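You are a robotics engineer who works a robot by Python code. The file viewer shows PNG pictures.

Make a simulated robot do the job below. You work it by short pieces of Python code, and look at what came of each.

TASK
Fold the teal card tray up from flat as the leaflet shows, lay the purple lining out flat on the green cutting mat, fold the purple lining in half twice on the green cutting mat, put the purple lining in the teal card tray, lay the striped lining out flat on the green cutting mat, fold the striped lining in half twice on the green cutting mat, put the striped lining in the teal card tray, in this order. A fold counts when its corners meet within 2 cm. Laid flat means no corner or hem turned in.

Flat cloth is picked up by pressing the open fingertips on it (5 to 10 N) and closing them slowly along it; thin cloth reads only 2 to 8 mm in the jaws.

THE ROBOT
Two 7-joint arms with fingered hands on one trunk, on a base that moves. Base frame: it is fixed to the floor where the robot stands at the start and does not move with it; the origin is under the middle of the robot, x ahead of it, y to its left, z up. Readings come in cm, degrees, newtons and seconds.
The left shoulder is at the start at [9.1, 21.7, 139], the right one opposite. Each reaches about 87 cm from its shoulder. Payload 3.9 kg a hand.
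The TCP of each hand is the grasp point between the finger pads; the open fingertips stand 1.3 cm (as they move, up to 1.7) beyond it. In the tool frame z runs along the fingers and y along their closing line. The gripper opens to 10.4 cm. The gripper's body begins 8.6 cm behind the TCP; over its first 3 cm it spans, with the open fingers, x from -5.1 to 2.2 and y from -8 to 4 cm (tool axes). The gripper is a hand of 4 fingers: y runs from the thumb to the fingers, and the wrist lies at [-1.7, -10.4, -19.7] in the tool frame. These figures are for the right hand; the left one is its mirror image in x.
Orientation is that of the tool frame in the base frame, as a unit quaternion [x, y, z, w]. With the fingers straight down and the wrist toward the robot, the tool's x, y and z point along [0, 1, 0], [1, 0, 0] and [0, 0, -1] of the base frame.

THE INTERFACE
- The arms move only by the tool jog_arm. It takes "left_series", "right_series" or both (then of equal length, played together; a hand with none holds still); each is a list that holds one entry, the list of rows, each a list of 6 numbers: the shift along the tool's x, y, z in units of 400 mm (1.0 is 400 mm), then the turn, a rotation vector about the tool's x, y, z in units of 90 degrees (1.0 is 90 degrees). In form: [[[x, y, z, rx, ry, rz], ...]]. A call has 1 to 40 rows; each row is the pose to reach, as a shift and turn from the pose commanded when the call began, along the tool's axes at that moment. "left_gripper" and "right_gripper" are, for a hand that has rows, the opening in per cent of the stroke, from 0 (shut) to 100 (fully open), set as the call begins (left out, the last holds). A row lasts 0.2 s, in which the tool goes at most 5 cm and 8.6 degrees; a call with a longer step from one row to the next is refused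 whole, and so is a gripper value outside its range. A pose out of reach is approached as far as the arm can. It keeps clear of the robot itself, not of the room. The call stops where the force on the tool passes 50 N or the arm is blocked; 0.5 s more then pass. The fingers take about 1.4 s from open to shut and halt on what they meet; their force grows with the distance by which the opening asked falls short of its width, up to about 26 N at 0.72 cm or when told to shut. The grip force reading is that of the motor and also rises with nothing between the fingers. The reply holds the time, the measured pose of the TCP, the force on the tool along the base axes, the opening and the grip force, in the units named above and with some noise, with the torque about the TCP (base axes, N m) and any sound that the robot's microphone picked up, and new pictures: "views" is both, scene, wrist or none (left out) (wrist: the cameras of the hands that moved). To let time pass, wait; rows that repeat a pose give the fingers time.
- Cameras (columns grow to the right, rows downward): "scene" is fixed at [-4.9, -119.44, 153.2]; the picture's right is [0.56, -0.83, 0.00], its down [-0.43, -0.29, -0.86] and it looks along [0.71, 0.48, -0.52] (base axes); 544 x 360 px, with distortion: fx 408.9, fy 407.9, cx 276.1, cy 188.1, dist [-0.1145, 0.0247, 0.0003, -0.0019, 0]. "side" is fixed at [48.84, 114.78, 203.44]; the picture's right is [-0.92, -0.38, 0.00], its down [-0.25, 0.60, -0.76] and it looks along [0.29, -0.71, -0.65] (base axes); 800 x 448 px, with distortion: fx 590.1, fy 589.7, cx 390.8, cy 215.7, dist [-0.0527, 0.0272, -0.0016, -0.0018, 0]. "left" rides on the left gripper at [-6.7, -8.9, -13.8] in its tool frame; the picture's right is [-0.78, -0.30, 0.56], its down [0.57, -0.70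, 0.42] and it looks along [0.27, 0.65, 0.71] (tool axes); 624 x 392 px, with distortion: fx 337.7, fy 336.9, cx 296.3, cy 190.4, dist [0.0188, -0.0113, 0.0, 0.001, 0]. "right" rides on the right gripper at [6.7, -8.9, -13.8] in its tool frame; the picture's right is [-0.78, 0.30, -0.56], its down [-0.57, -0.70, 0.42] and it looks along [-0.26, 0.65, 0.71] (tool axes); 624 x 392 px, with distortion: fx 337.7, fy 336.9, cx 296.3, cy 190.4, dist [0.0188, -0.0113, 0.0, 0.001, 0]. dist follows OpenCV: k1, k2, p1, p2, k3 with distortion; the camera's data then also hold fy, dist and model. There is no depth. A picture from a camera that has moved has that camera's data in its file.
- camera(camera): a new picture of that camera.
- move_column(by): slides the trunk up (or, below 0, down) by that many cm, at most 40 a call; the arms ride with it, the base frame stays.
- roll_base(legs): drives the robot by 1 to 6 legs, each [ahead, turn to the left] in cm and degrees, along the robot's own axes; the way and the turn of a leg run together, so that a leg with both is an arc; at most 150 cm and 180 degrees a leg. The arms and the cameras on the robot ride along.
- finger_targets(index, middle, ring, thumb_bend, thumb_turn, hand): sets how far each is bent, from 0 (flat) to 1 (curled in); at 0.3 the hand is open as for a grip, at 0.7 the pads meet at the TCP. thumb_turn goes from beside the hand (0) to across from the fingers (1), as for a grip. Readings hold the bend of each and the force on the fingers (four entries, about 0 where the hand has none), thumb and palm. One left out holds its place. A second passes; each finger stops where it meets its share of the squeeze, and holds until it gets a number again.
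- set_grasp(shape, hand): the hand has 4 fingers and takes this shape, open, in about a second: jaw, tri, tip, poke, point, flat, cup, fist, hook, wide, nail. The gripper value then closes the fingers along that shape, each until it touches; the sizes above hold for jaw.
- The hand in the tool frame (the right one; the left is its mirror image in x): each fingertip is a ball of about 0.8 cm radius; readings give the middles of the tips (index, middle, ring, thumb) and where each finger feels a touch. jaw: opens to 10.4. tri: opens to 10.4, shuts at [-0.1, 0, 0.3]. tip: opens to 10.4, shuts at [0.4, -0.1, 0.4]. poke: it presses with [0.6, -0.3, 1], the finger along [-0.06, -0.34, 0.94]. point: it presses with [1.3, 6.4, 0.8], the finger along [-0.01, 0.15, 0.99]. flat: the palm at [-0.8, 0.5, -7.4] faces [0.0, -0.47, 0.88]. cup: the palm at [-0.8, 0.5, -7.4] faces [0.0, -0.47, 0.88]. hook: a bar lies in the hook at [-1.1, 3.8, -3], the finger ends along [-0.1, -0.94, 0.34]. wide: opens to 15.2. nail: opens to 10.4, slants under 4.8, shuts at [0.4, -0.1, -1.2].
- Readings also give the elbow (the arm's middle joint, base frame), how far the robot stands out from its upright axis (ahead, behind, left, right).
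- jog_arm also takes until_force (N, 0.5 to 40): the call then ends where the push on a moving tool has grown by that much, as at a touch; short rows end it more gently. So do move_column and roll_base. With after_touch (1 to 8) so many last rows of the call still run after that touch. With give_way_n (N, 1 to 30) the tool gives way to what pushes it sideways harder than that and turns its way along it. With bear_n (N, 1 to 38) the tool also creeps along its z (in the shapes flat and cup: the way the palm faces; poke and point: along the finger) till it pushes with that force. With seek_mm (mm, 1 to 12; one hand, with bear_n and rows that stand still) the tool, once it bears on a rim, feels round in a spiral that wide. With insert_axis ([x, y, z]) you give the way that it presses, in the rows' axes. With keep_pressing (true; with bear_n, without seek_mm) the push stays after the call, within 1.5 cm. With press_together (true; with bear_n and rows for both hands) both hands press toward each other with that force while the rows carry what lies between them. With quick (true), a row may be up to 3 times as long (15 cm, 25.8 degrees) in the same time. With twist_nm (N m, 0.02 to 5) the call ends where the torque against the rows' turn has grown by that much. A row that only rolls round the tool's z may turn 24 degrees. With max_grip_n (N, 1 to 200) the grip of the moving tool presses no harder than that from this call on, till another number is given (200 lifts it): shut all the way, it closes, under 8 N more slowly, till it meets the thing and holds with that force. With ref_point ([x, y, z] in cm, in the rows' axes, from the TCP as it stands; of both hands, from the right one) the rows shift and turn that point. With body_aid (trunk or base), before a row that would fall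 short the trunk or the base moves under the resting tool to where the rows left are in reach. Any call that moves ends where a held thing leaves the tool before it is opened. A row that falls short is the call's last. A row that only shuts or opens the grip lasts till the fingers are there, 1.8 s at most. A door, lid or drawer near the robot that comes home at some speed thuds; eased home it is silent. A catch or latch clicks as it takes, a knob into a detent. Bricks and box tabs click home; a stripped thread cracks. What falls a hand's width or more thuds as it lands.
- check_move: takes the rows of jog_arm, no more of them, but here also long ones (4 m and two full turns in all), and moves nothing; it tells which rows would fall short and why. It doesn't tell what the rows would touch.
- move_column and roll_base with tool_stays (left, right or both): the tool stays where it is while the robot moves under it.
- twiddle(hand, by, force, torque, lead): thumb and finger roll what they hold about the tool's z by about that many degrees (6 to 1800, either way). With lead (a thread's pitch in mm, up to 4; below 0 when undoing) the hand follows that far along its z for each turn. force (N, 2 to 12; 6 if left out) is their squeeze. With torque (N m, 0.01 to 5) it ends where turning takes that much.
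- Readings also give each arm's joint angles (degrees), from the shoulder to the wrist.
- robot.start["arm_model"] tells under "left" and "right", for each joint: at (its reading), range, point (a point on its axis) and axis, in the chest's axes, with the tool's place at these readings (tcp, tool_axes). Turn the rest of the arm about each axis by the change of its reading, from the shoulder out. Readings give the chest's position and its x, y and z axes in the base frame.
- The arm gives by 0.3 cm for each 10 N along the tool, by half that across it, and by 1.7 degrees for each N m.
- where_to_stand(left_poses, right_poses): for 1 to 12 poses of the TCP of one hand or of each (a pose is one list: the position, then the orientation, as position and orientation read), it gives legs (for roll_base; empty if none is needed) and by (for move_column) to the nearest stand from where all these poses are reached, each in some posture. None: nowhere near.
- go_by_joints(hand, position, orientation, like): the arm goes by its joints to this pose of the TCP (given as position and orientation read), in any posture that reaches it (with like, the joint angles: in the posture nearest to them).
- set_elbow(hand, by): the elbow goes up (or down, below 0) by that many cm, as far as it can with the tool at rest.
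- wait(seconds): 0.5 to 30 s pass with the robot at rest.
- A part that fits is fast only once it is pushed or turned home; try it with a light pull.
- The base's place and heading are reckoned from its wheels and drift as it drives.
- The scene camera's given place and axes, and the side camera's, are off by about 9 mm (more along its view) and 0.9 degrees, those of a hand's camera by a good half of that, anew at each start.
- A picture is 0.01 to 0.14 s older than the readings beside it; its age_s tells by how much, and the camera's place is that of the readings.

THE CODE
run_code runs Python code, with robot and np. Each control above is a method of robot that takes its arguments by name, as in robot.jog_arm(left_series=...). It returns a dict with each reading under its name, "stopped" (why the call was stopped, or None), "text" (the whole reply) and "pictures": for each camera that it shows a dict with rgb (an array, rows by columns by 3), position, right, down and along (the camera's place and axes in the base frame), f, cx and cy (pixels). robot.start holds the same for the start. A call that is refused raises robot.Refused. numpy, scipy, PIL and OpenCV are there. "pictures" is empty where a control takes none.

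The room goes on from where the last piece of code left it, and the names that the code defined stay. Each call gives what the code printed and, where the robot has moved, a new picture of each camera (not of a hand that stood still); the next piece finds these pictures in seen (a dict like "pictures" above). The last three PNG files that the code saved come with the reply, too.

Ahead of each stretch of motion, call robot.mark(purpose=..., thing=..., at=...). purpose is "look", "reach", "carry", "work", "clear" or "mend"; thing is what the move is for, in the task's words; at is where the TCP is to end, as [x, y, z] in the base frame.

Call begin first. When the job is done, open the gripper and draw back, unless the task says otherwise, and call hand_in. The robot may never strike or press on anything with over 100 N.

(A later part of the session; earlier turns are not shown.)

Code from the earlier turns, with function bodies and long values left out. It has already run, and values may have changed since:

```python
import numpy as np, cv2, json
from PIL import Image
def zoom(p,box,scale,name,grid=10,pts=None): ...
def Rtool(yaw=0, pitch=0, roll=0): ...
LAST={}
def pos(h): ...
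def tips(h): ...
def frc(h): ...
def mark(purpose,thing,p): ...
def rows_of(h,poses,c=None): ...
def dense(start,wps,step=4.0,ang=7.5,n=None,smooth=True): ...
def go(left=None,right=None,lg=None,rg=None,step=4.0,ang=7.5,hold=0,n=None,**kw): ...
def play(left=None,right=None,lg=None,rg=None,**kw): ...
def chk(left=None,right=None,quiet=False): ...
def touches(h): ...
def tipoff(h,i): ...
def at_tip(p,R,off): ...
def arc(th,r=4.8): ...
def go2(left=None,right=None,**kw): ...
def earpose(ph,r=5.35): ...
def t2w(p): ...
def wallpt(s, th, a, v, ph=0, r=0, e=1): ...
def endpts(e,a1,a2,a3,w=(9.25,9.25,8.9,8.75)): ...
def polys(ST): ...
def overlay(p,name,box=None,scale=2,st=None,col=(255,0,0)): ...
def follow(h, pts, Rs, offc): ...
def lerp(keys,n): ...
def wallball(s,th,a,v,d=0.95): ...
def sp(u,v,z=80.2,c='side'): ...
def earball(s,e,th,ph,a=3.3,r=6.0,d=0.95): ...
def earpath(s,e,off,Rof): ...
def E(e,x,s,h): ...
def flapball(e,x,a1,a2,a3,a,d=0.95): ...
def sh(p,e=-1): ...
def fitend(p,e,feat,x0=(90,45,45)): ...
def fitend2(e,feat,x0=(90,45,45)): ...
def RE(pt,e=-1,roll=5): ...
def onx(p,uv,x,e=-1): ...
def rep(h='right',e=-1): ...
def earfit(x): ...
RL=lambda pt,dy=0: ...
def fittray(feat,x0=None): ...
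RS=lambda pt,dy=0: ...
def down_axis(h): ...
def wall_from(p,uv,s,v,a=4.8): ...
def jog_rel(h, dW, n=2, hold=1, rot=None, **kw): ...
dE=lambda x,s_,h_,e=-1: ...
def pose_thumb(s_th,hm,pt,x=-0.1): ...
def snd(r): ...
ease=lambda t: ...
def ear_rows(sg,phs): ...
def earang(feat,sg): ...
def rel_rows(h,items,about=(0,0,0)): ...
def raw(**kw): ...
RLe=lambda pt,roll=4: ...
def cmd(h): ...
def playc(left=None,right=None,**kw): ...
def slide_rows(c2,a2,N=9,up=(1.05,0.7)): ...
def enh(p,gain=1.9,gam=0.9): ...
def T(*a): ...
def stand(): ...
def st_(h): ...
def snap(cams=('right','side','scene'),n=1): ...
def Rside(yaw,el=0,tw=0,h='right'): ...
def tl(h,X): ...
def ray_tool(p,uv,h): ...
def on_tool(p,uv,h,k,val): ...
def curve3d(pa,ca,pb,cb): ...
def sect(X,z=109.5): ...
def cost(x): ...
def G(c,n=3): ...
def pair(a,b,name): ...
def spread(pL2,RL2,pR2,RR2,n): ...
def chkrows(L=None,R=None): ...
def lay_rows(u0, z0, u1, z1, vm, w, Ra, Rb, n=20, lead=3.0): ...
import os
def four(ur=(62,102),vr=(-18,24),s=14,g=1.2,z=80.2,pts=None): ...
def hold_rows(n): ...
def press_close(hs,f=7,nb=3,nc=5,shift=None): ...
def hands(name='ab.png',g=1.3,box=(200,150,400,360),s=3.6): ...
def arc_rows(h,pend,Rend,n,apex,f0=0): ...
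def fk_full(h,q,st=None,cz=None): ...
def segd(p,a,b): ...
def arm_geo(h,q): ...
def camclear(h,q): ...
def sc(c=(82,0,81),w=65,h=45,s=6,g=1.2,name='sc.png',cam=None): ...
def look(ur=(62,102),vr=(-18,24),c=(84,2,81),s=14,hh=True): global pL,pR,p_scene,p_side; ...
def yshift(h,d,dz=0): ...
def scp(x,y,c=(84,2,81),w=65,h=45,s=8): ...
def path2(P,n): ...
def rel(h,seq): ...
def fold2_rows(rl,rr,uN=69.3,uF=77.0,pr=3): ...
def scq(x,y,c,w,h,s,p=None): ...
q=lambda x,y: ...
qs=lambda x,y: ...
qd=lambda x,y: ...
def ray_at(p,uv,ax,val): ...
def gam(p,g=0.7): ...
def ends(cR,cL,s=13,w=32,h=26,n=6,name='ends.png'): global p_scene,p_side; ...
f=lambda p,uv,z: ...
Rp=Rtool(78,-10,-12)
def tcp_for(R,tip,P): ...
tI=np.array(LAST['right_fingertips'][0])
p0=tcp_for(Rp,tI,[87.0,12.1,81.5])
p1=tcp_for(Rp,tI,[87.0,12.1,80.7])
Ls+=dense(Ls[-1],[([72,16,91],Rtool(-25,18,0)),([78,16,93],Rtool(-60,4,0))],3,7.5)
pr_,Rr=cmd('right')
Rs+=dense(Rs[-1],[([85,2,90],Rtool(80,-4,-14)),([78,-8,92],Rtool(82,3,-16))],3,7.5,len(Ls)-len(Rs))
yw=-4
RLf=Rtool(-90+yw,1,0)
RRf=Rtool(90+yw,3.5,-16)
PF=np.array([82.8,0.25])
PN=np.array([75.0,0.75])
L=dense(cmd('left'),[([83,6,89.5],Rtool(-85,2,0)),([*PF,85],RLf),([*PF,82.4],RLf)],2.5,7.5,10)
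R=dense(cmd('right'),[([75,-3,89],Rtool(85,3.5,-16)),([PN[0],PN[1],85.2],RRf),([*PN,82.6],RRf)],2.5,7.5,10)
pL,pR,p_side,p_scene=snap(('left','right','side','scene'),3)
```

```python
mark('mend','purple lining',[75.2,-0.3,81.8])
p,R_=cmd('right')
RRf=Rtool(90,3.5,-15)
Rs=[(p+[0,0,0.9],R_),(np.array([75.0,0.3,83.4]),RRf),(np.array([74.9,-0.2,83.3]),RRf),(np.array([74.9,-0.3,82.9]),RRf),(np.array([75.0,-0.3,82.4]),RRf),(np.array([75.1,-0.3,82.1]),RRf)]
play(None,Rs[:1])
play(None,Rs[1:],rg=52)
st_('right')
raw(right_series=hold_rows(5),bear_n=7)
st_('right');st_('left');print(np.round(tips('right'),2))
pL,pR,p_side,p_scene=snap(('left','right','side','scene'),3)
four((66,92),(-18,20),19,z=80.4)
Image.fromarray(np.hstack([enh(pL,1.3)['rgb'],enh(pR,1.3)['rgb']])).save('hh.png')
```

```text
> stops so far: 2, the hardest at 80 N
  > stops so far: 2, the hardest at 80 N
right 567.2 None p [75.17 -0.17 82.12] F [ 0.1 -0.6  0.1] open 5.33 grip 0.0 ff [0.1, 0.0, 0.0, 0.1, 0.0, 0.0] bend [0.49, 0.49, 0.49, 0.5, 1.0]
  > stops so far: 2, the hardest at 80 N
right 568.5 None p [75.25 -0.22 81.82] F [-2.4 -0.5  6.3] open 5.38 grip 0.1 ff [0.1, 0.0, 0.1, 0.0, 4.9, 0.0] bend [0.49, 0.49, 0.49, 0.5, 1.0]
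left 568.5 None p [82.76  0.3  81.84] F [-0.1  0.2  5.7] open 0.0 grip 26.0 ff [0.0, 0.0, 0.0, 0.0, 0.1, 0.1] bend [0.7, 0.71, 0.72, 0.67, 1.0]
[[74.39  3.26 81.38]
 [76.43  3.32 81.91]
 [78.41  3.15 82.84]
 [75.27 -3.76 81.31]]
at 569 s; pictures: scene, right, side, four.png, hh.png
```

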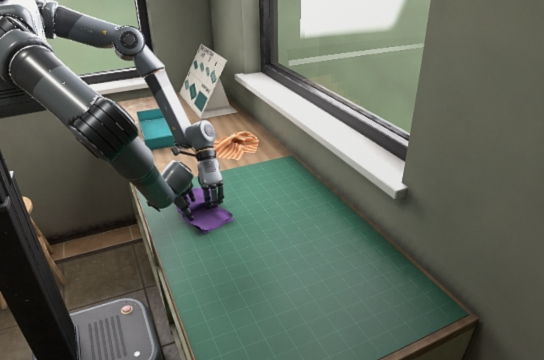

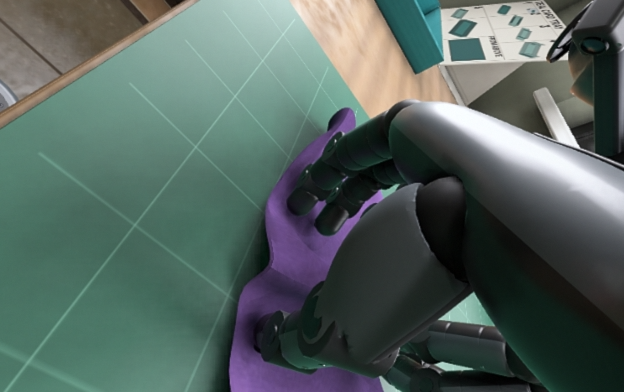

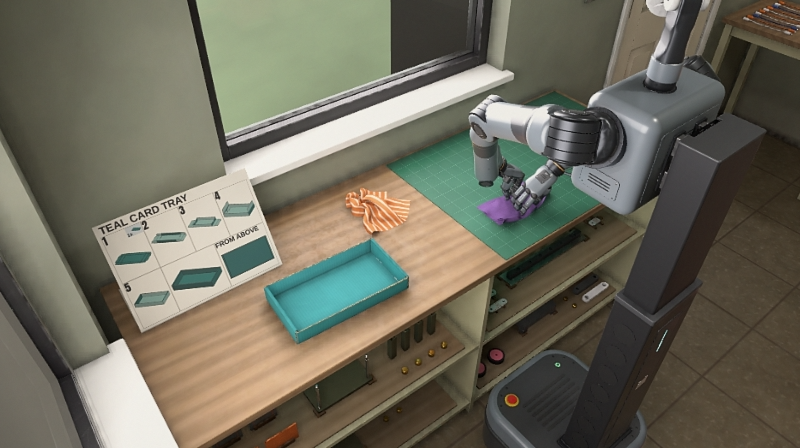

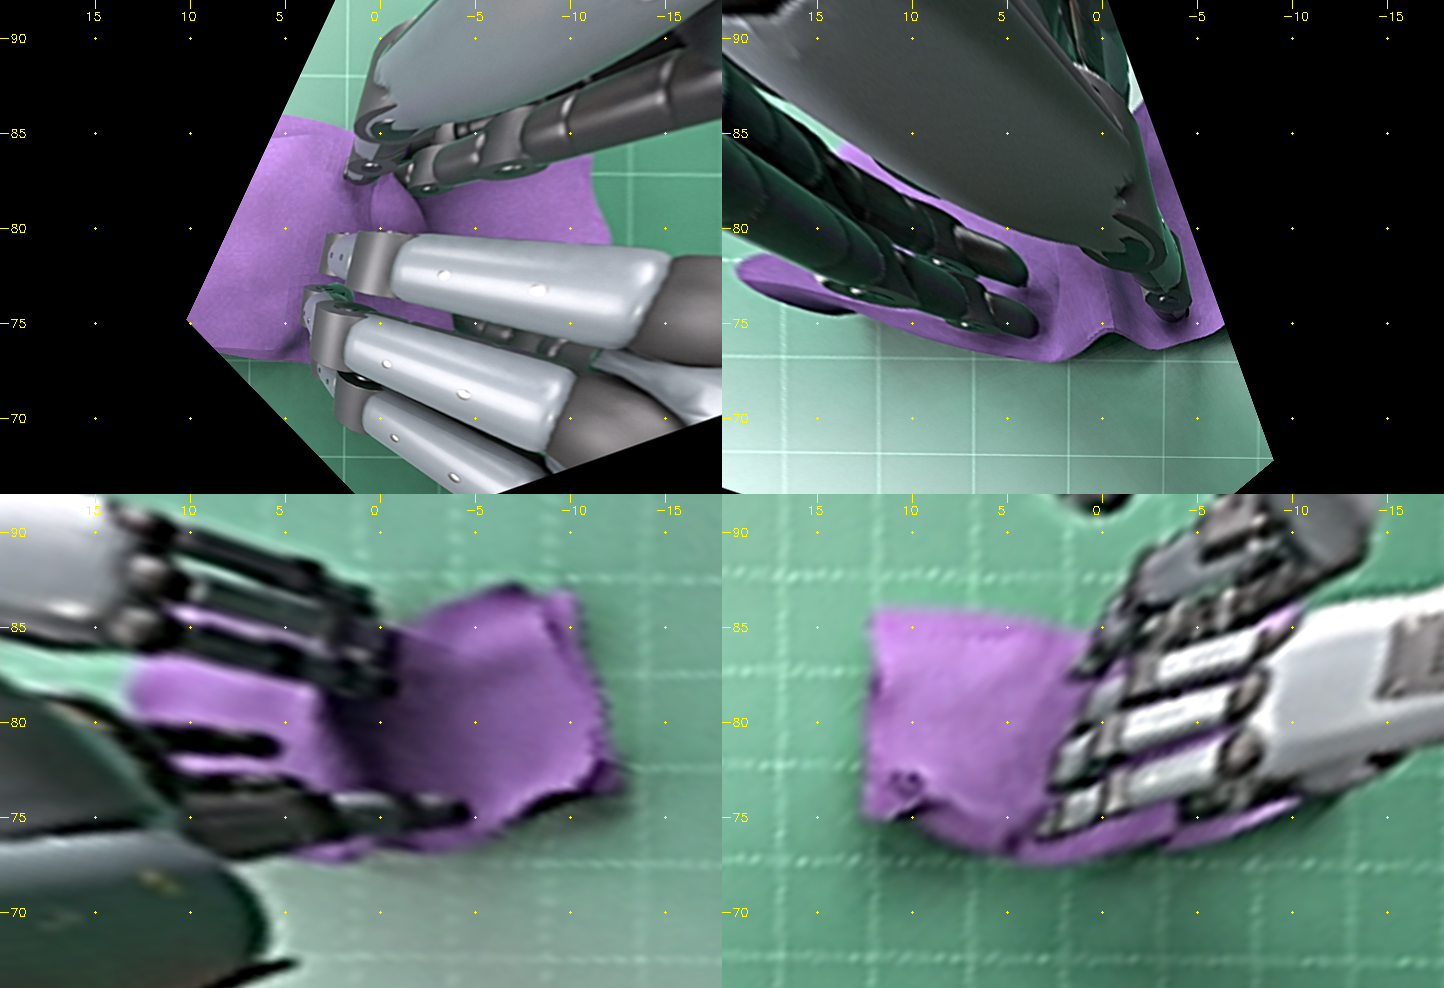

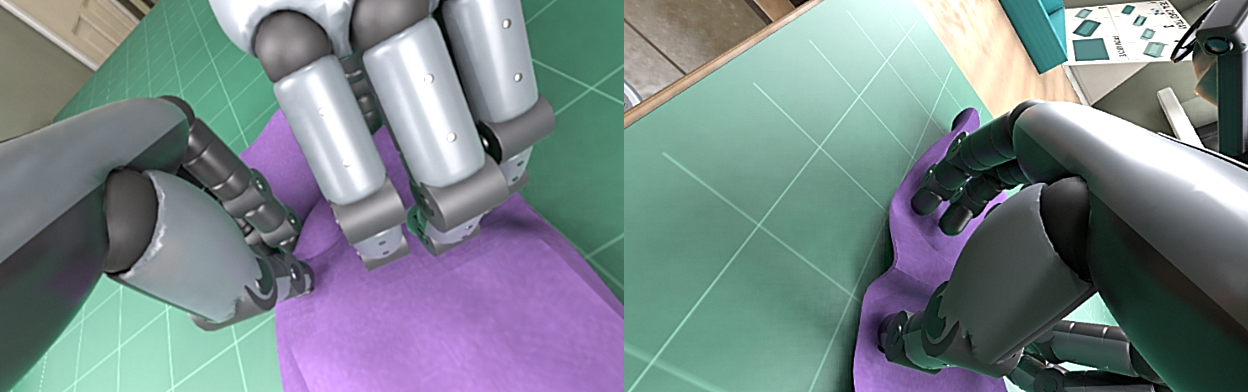

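```python
raw(right_series=hold_rows(6),right_gripper=0.,bear_n=6)
st_('right')
mark('work','purple lining',[82.8,0.3,93.5])
pl,Rl=cmd('left');pr_,Rr=cmd('right')
go(left=[(pl+[0,0,1.2],Rl),(pl+[0,0,4],Rl)],right=[(pr_+[0,0,1.2],Rr),(pr_+[0,0.3,4],Rr)],step=1.2)
st_('right');st_('left')
pL,pR,p_side,p_scene=snap(('left','right','side','scene'),3)
ends((79,-3,83),(79,6,83),w=34,h=28,s=12)
Image.fromarray(np.hstack([enh(pL,1.3)['rgb'],enh(pR,1.3)['rgb']])).save('hh.png')
```

```text
> stops so far: 2, the hardest at 80 N
right 570.2 None p [75.33 -0.15 81.79] F [-0.7 -2.5  4.2] open 2.0 grip 0.2 ff [0.1, 0.0, 0.1, 0.0, 4.0, 0.1] bend [0.64, 0.67, 0.68, 0.58, 1.0]
  > stops so far: 2, the hardest at 80 N
right 572.4 None p [75.19  0.28 85.73] F [ 0.8 -0.4 -0.5] open 0.01 grip 25.9 ff [0.0, 0.0, 0.0, 0.1, 0.0, 0.2] bend [0.7, 0.7, 0.72, 0.7, 1.0]
left 572.4 None p [82.97  0.35 85.37] F [-0.6 -0.2  0.1] open 0.0 grip 26.0 ff [0.0, 0.0, 0.0, 0.0, 0.0, 0.0] bend [0.69, 0.7, 0.72, 0.68, 1.0]
at 575 s; pictures: scene, right, left, side, ends.png, hh.png
```

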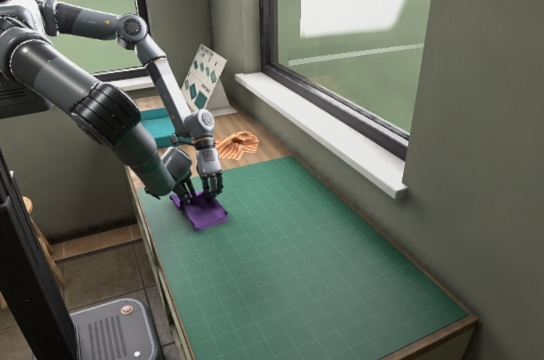

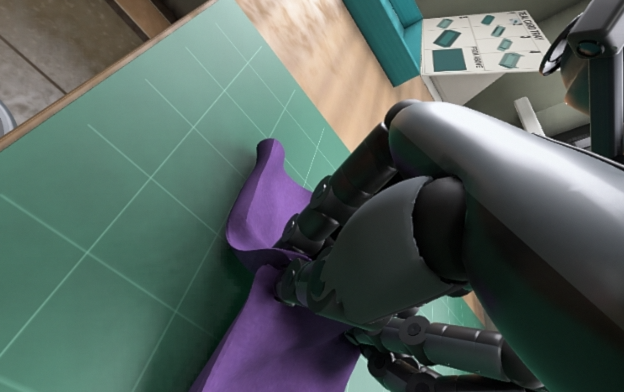

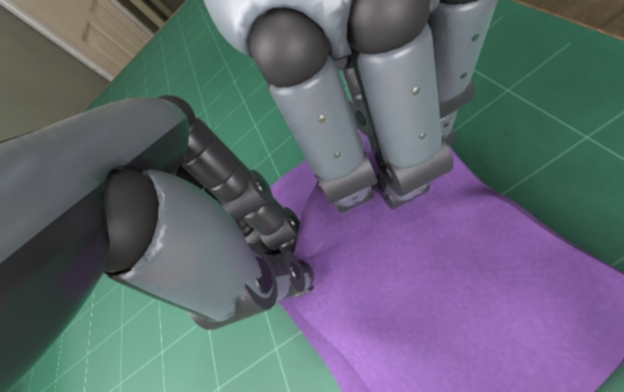

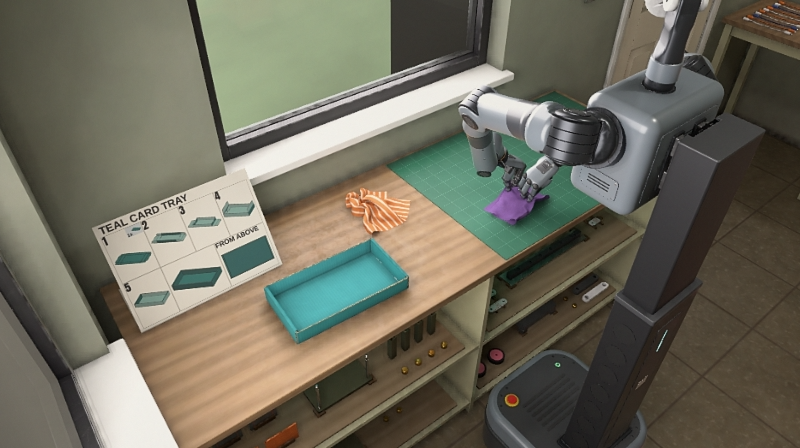

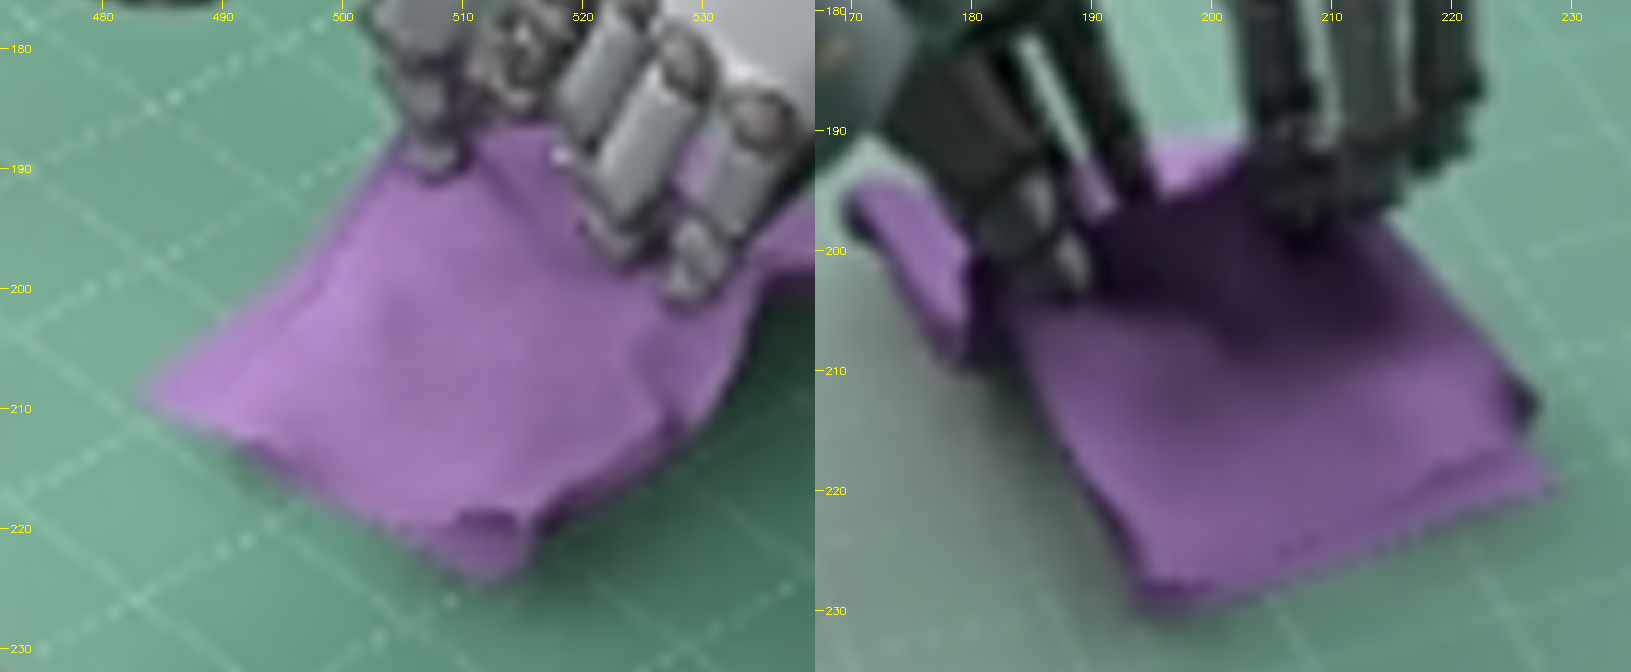

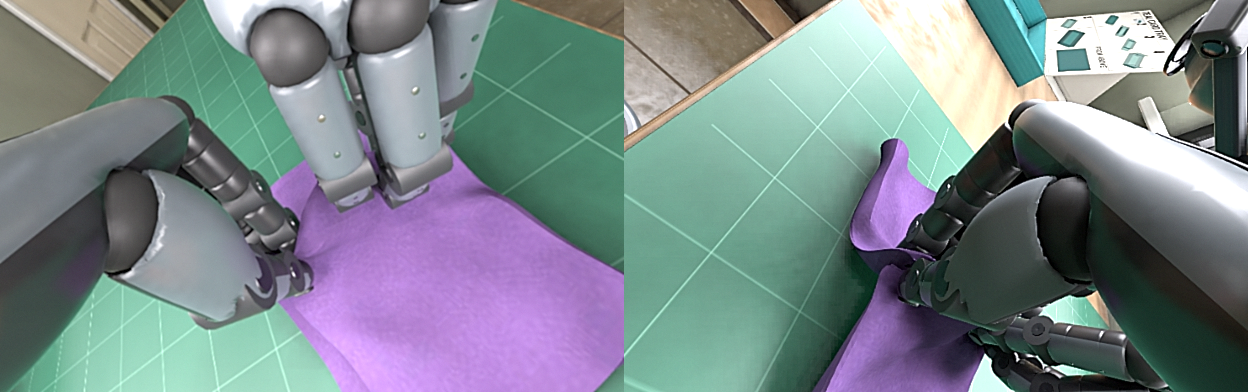

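```python
go(left=[([83.0,0.3,93.8],Rl)],right=[([75.1,0.5,94.0],Rr)],step=1.6)
st_('right');st_('left')
pL,pR,p_side,p_scene=snap(('left','right','side','scene'),3)
ends((79,0,87),(79,1,87),w=30,h=28,s=13)
Image.fromarray(np.hstack([gam(pL)['rgb'],gam(pR)['rgb']])).save('hh.png')
```

```text
> stops so far: 2, the hardest at 80 N
right 576.2 None p [75.18  0.48 93.74] F [ 0.7 -0.2 -0.2] open 0.01 grip 26.0 ff [0.1, 0.0, 0.0, 0.1, 0.0, 0.0] bend [0.7, 0.7, 0.72, 0.7, 1.0]
left 576.2 None p [82.74  0.38 93.82] F [-0.8 -1.  -1. ] open 0.0 grip 26.2 ff [0.0, 0.0, 0.1, 0.0, 0.0, 0.0] bend [0.69, 0.7, 0.72, 0.68, 1.0]
at 578 s; pictures: scene, right, left, side, ends.png, hh.png
```

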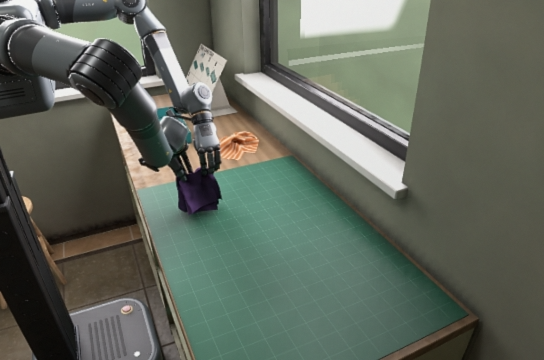

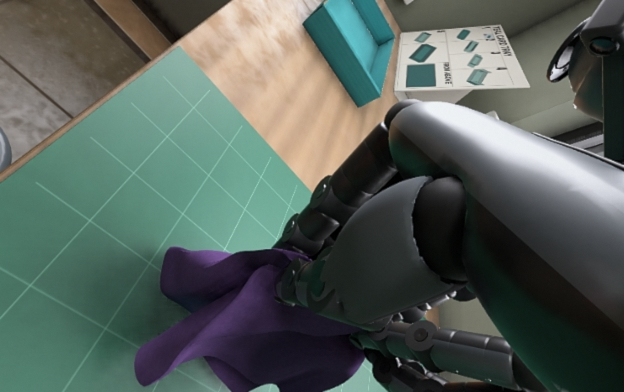

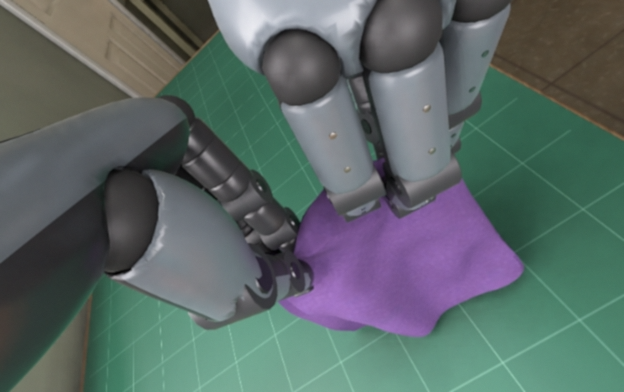

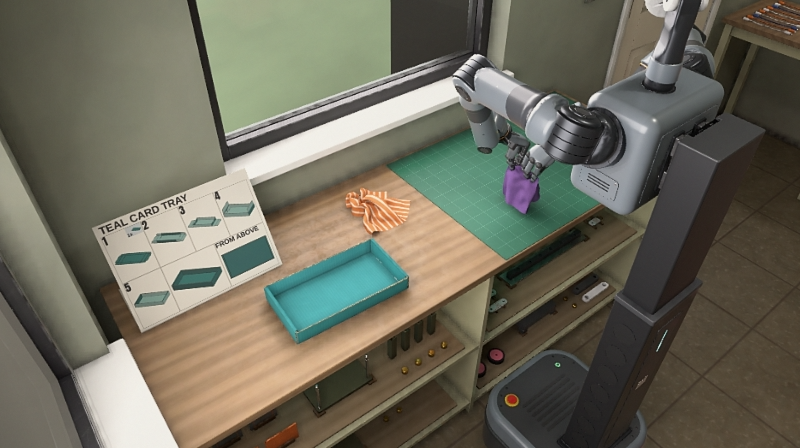

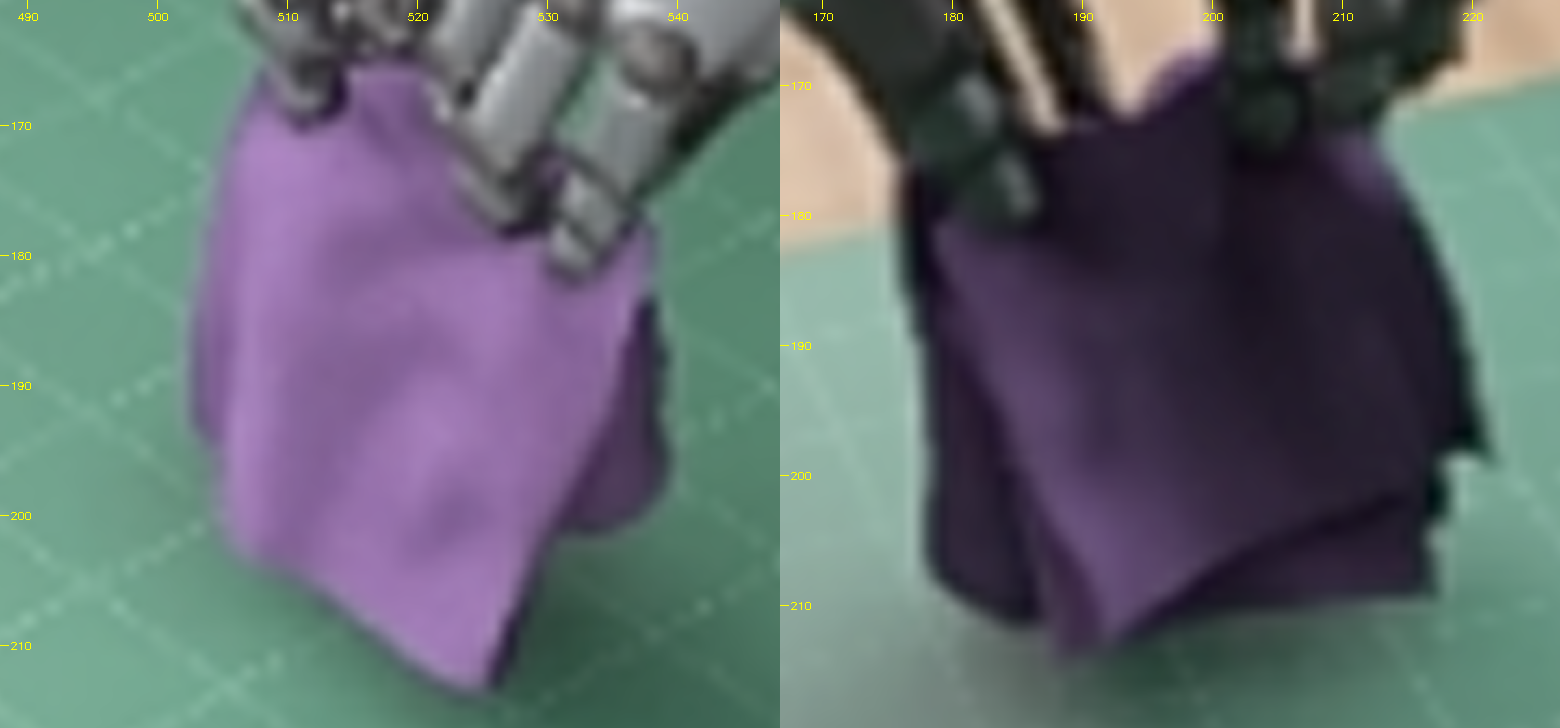

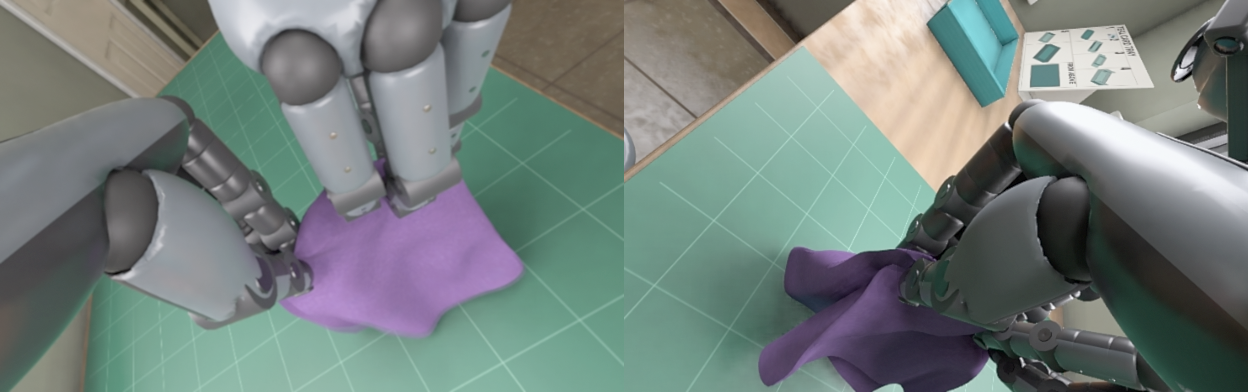

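```python
print('L near corner',T((pL,(523,268)),(p_side,(525,213.5))))
print('kink',T((pL,(430,336)),(p_side,(506.5,202.5))))
print('lobe',T((pL,(345,331)),(p_side,(503.5,194))))
print('R near corner',T((pR,(143,385)),(p_scene,(190,214))))
print('L near corner2',T((pR,(168,250)),(p_side,(525,213.5))),T((pR,(168,300)),(p_side,(535,201.5))))
for uv in((221.5,199),(218,203),(217.3,209)):
    print(uv,[ray_at(p_scene,uv,1,v) for v in(-3,-1,1,3)])
p_scene=G('scene',12);p_side=G('side',12)
zoom(gam(p_scene,0.4),(172,160,228,220),14,'a1.png',10)
zoom(gam(pL,1.2),(260,170,540,350),3.6,'a2.png',20)
pair('a1.png','a2.png','ab.png');os.remove('a1.png');os.remove('a2.png')
```

```text
L near corner (array([73.1,  3.2, 81.5]), array([[-0.2, -4.1],
       [-0.8,  0.1]]))
kink (array([80.6,  3.9, 81.6]), array([[ 0.6, -2.4],
       [-0.5, -0.1]]))
lobe (array([86.4, -0.5, 79.5]), array([[ 2.9, -6.3],
       [-1.6, -0.4]]))
R near corner (array([75.2, -5.8, 83.7]), array([[-8. , -1.7],
       [ 1.1, -1. ]]))
L near corner2 (array([73.3,  2.8, 81.3]), array([[-2.7, -0.7],
       [-0.5, -0.4]])) (array([73.7, -1.4, 84.2]), array([[-8.1, -1.8],
       [-1.1, -1.1]]))
(221.5, 199) [array([85.8, -3. , 84. ]), array([86.4, -1. , 82.7]), array([87. ,  1. , 81.3]), array([87.6,  3. , 80. ])]
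(218, 203) [array([84.5, -3. , 82.9]), array([85.1, -1. , 81.5]), array([85.7,  1. , 80.2]), array([86.2,  3. , 78.8])]
(217.3, 209) [array([84.1, -3. , 80.8]), array([84.7, -1. , 79.3]), array([85.2,  1. , 77.9]), array([85.8,  3. , 76.5])]
at 578 s; pictures: ab.png
```

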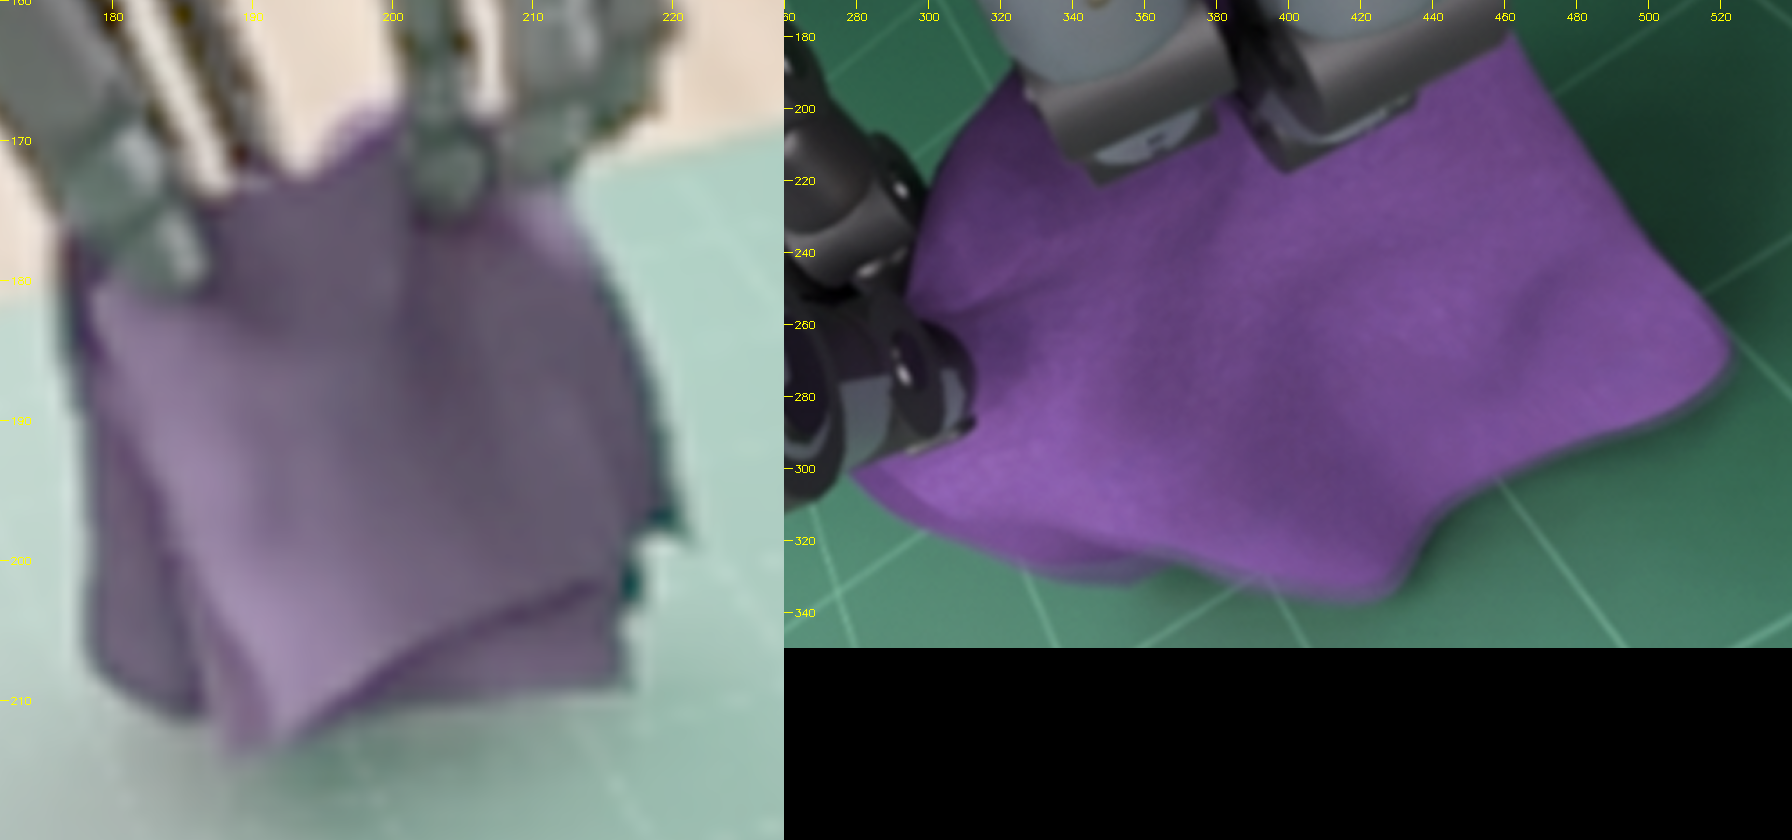

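```python
Q=path2([[0.4,93.8,0],[1.9,92.7,2],[4.4,91.6,5],[7.4,90.3,9],[10.4,88.2,14],[12.9,85.7,18],[14.9,83.6,22],[16.4,82.6,23]],18)
uF,uN=82.95,75.1
L=[(np.array([uF,v,z]),Rtool(-94+4*p/23,1+p,0)) for v,z,p in Q]
R=[(np.array([uN,v+0.1,z+0.15]),Rtool(90,3.5-p,-15)) for v,z,p in Q]
print(chkrows(L,R));print(np.round(Q,1))
mark('work','purple lining',L[-1][0])
play(L[:10],R[:10])
st_('right');st_('left')
pL,pR,p_side,p_scene=snap(('left','right','side','scene'),3)
ends((79,5,84),(79,7,84),w=30,h=28,s=13)
Image.fromarray(np.hstack([gam(pL)['rgb'],gam(pR)['rgb']])).save('hh.png')
```

```text
True
[[ 1.3 93.1  1.2]
 [ 2.2 92.5  2.4]
 [ 3.2 92.1  3.5]
 [ 4.2 91.7  4.8]
 [ 5.2 91.3  6.1]
 [ 6.3 90.8  7.4]
 [ 7.2 90.4  8.8]
 [ 8.2 89.8 10.2]
 [ 9.1 89.2 11.8]
 [10.  88.5 13.3]
 [10.8 87.8 14.7]
 [11.6 87.1 15.9]
 [12.4 86.3 17.1]
 [13.1 85.5 18.4]
 [13.9 84.6 20.1]
 [14.6 83.9 21.6]
 [15.5 83.2 22.5]
 [16.4 82.6 23. ]]
  > stops so far: 2, the hardest at 80 N
right 581.2 None p [75.11  9.86 88.81] F [1.4 0.5 0.4] open 0.01 grip 25.8 ff [0.1, 0.1, 0.1, 0.0, 0.0, 0.1] bend [0.7, 0.7, 0.72, 0.7, 1.0]
left 581.2 None p [82.98  9.96 88.74] F [-1.8 -0.7 -0.1] open 0.0 grip 26.3 ff [0.0, 0.1, 0.0, 0.0, 0.0, 0.1] bend [0.69, 0.7, 0.72, 0.68, 1.0]
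at 584 s; pictures: scene, right, left, side, ends.png, hh.png
```

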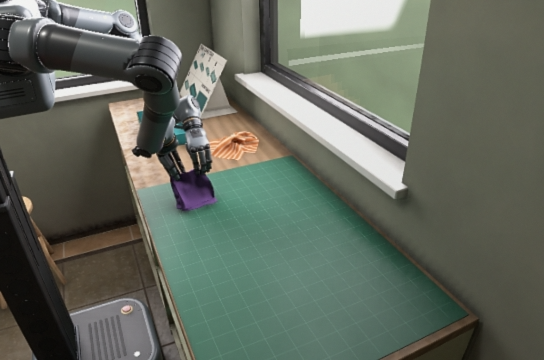

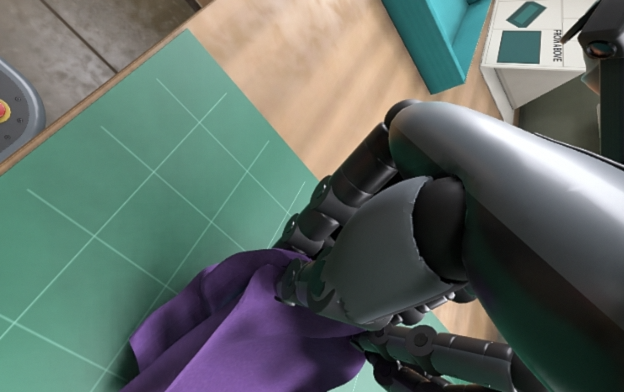

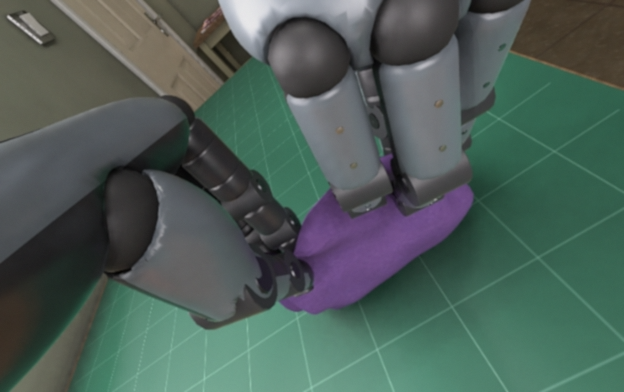

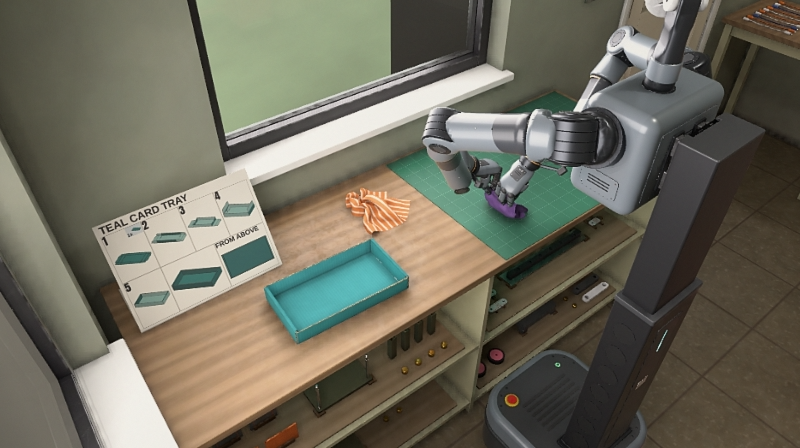

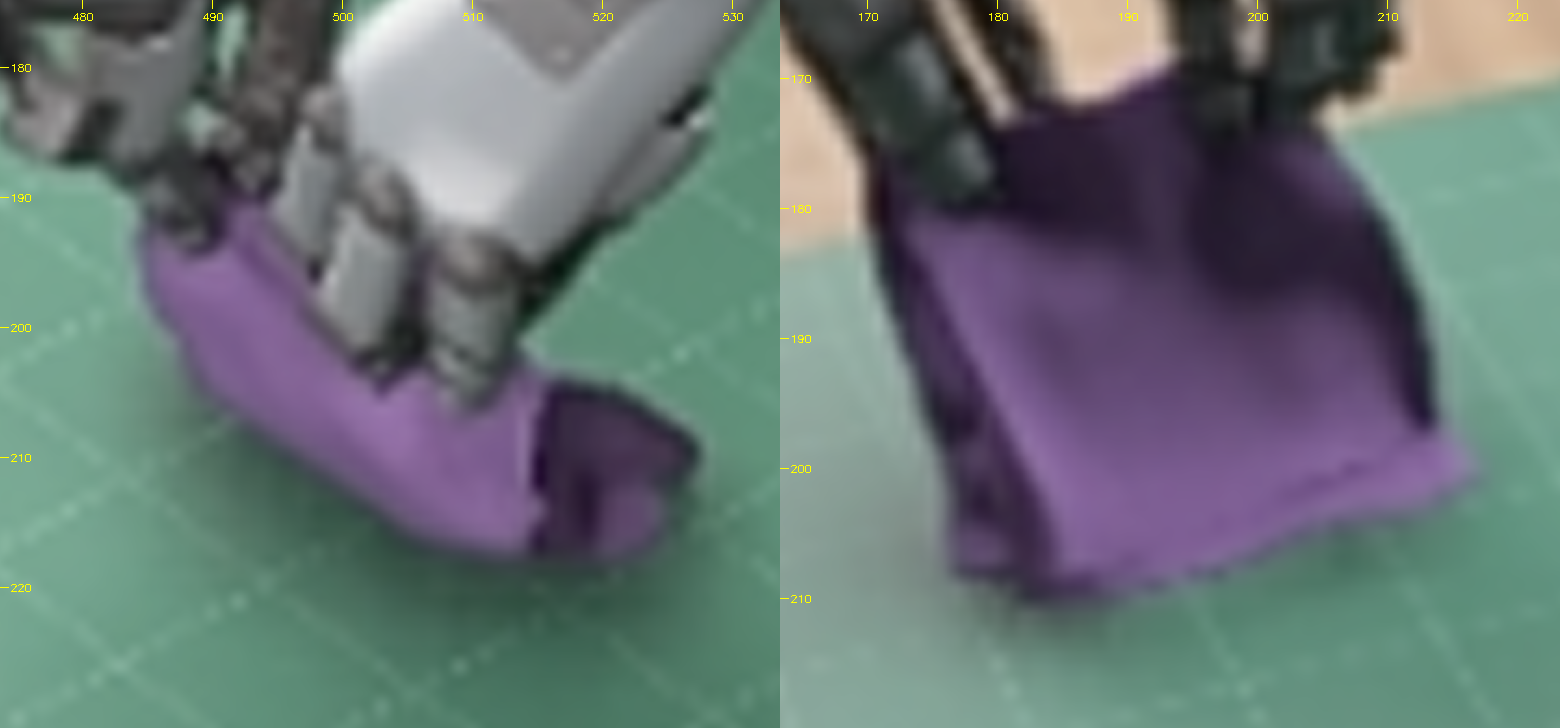

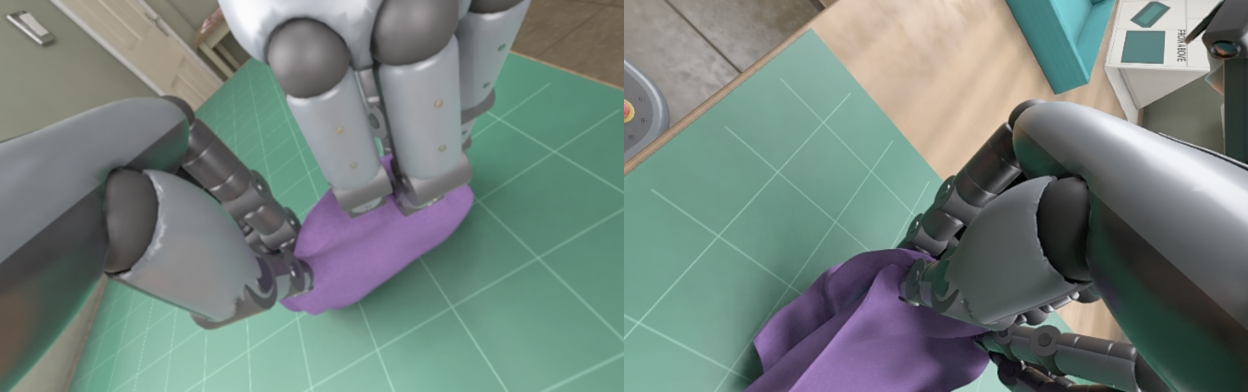

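```python
play(L[10:],R[10:])
st_('right');st_('left')
pL,pR,p_side,p_scene=snap(('left','right','side','scene'),3)
ends((79,9,82),(79,11,82),w=30,h=24,s=14)
four((68,92),(-2,24),26,z=80.4)
Image.fromarray(np.hstack([gam(pL)['rgb'],gam(pR)['rgb']])).save('hh.png')
```

```text
> stops so far: 2, the hardest at 80 N
right 586.1 None p [75.12 16.61 82.83] F [1.  0.3 0.6] open 0.01 grip 25.9 ff [0.0, 0.0, 0.1, 0.1, 0.1, 0.0] bend [0.7, 0.7, 0.72, 0.7, 1.0]
left 586.1 None p [82.82 16.27 82.57] F [0.  0.1 3. ] open 0.0 grip 26.4 ff [0.0, 0.0, 0.0, 0.1, 0.1, 0.0] bend [0.69, 0.7, 0.72, 0.68, 1.0]
at 586 s; pictures: scene, right, left, side, ends.png, four.png, hh.png
```

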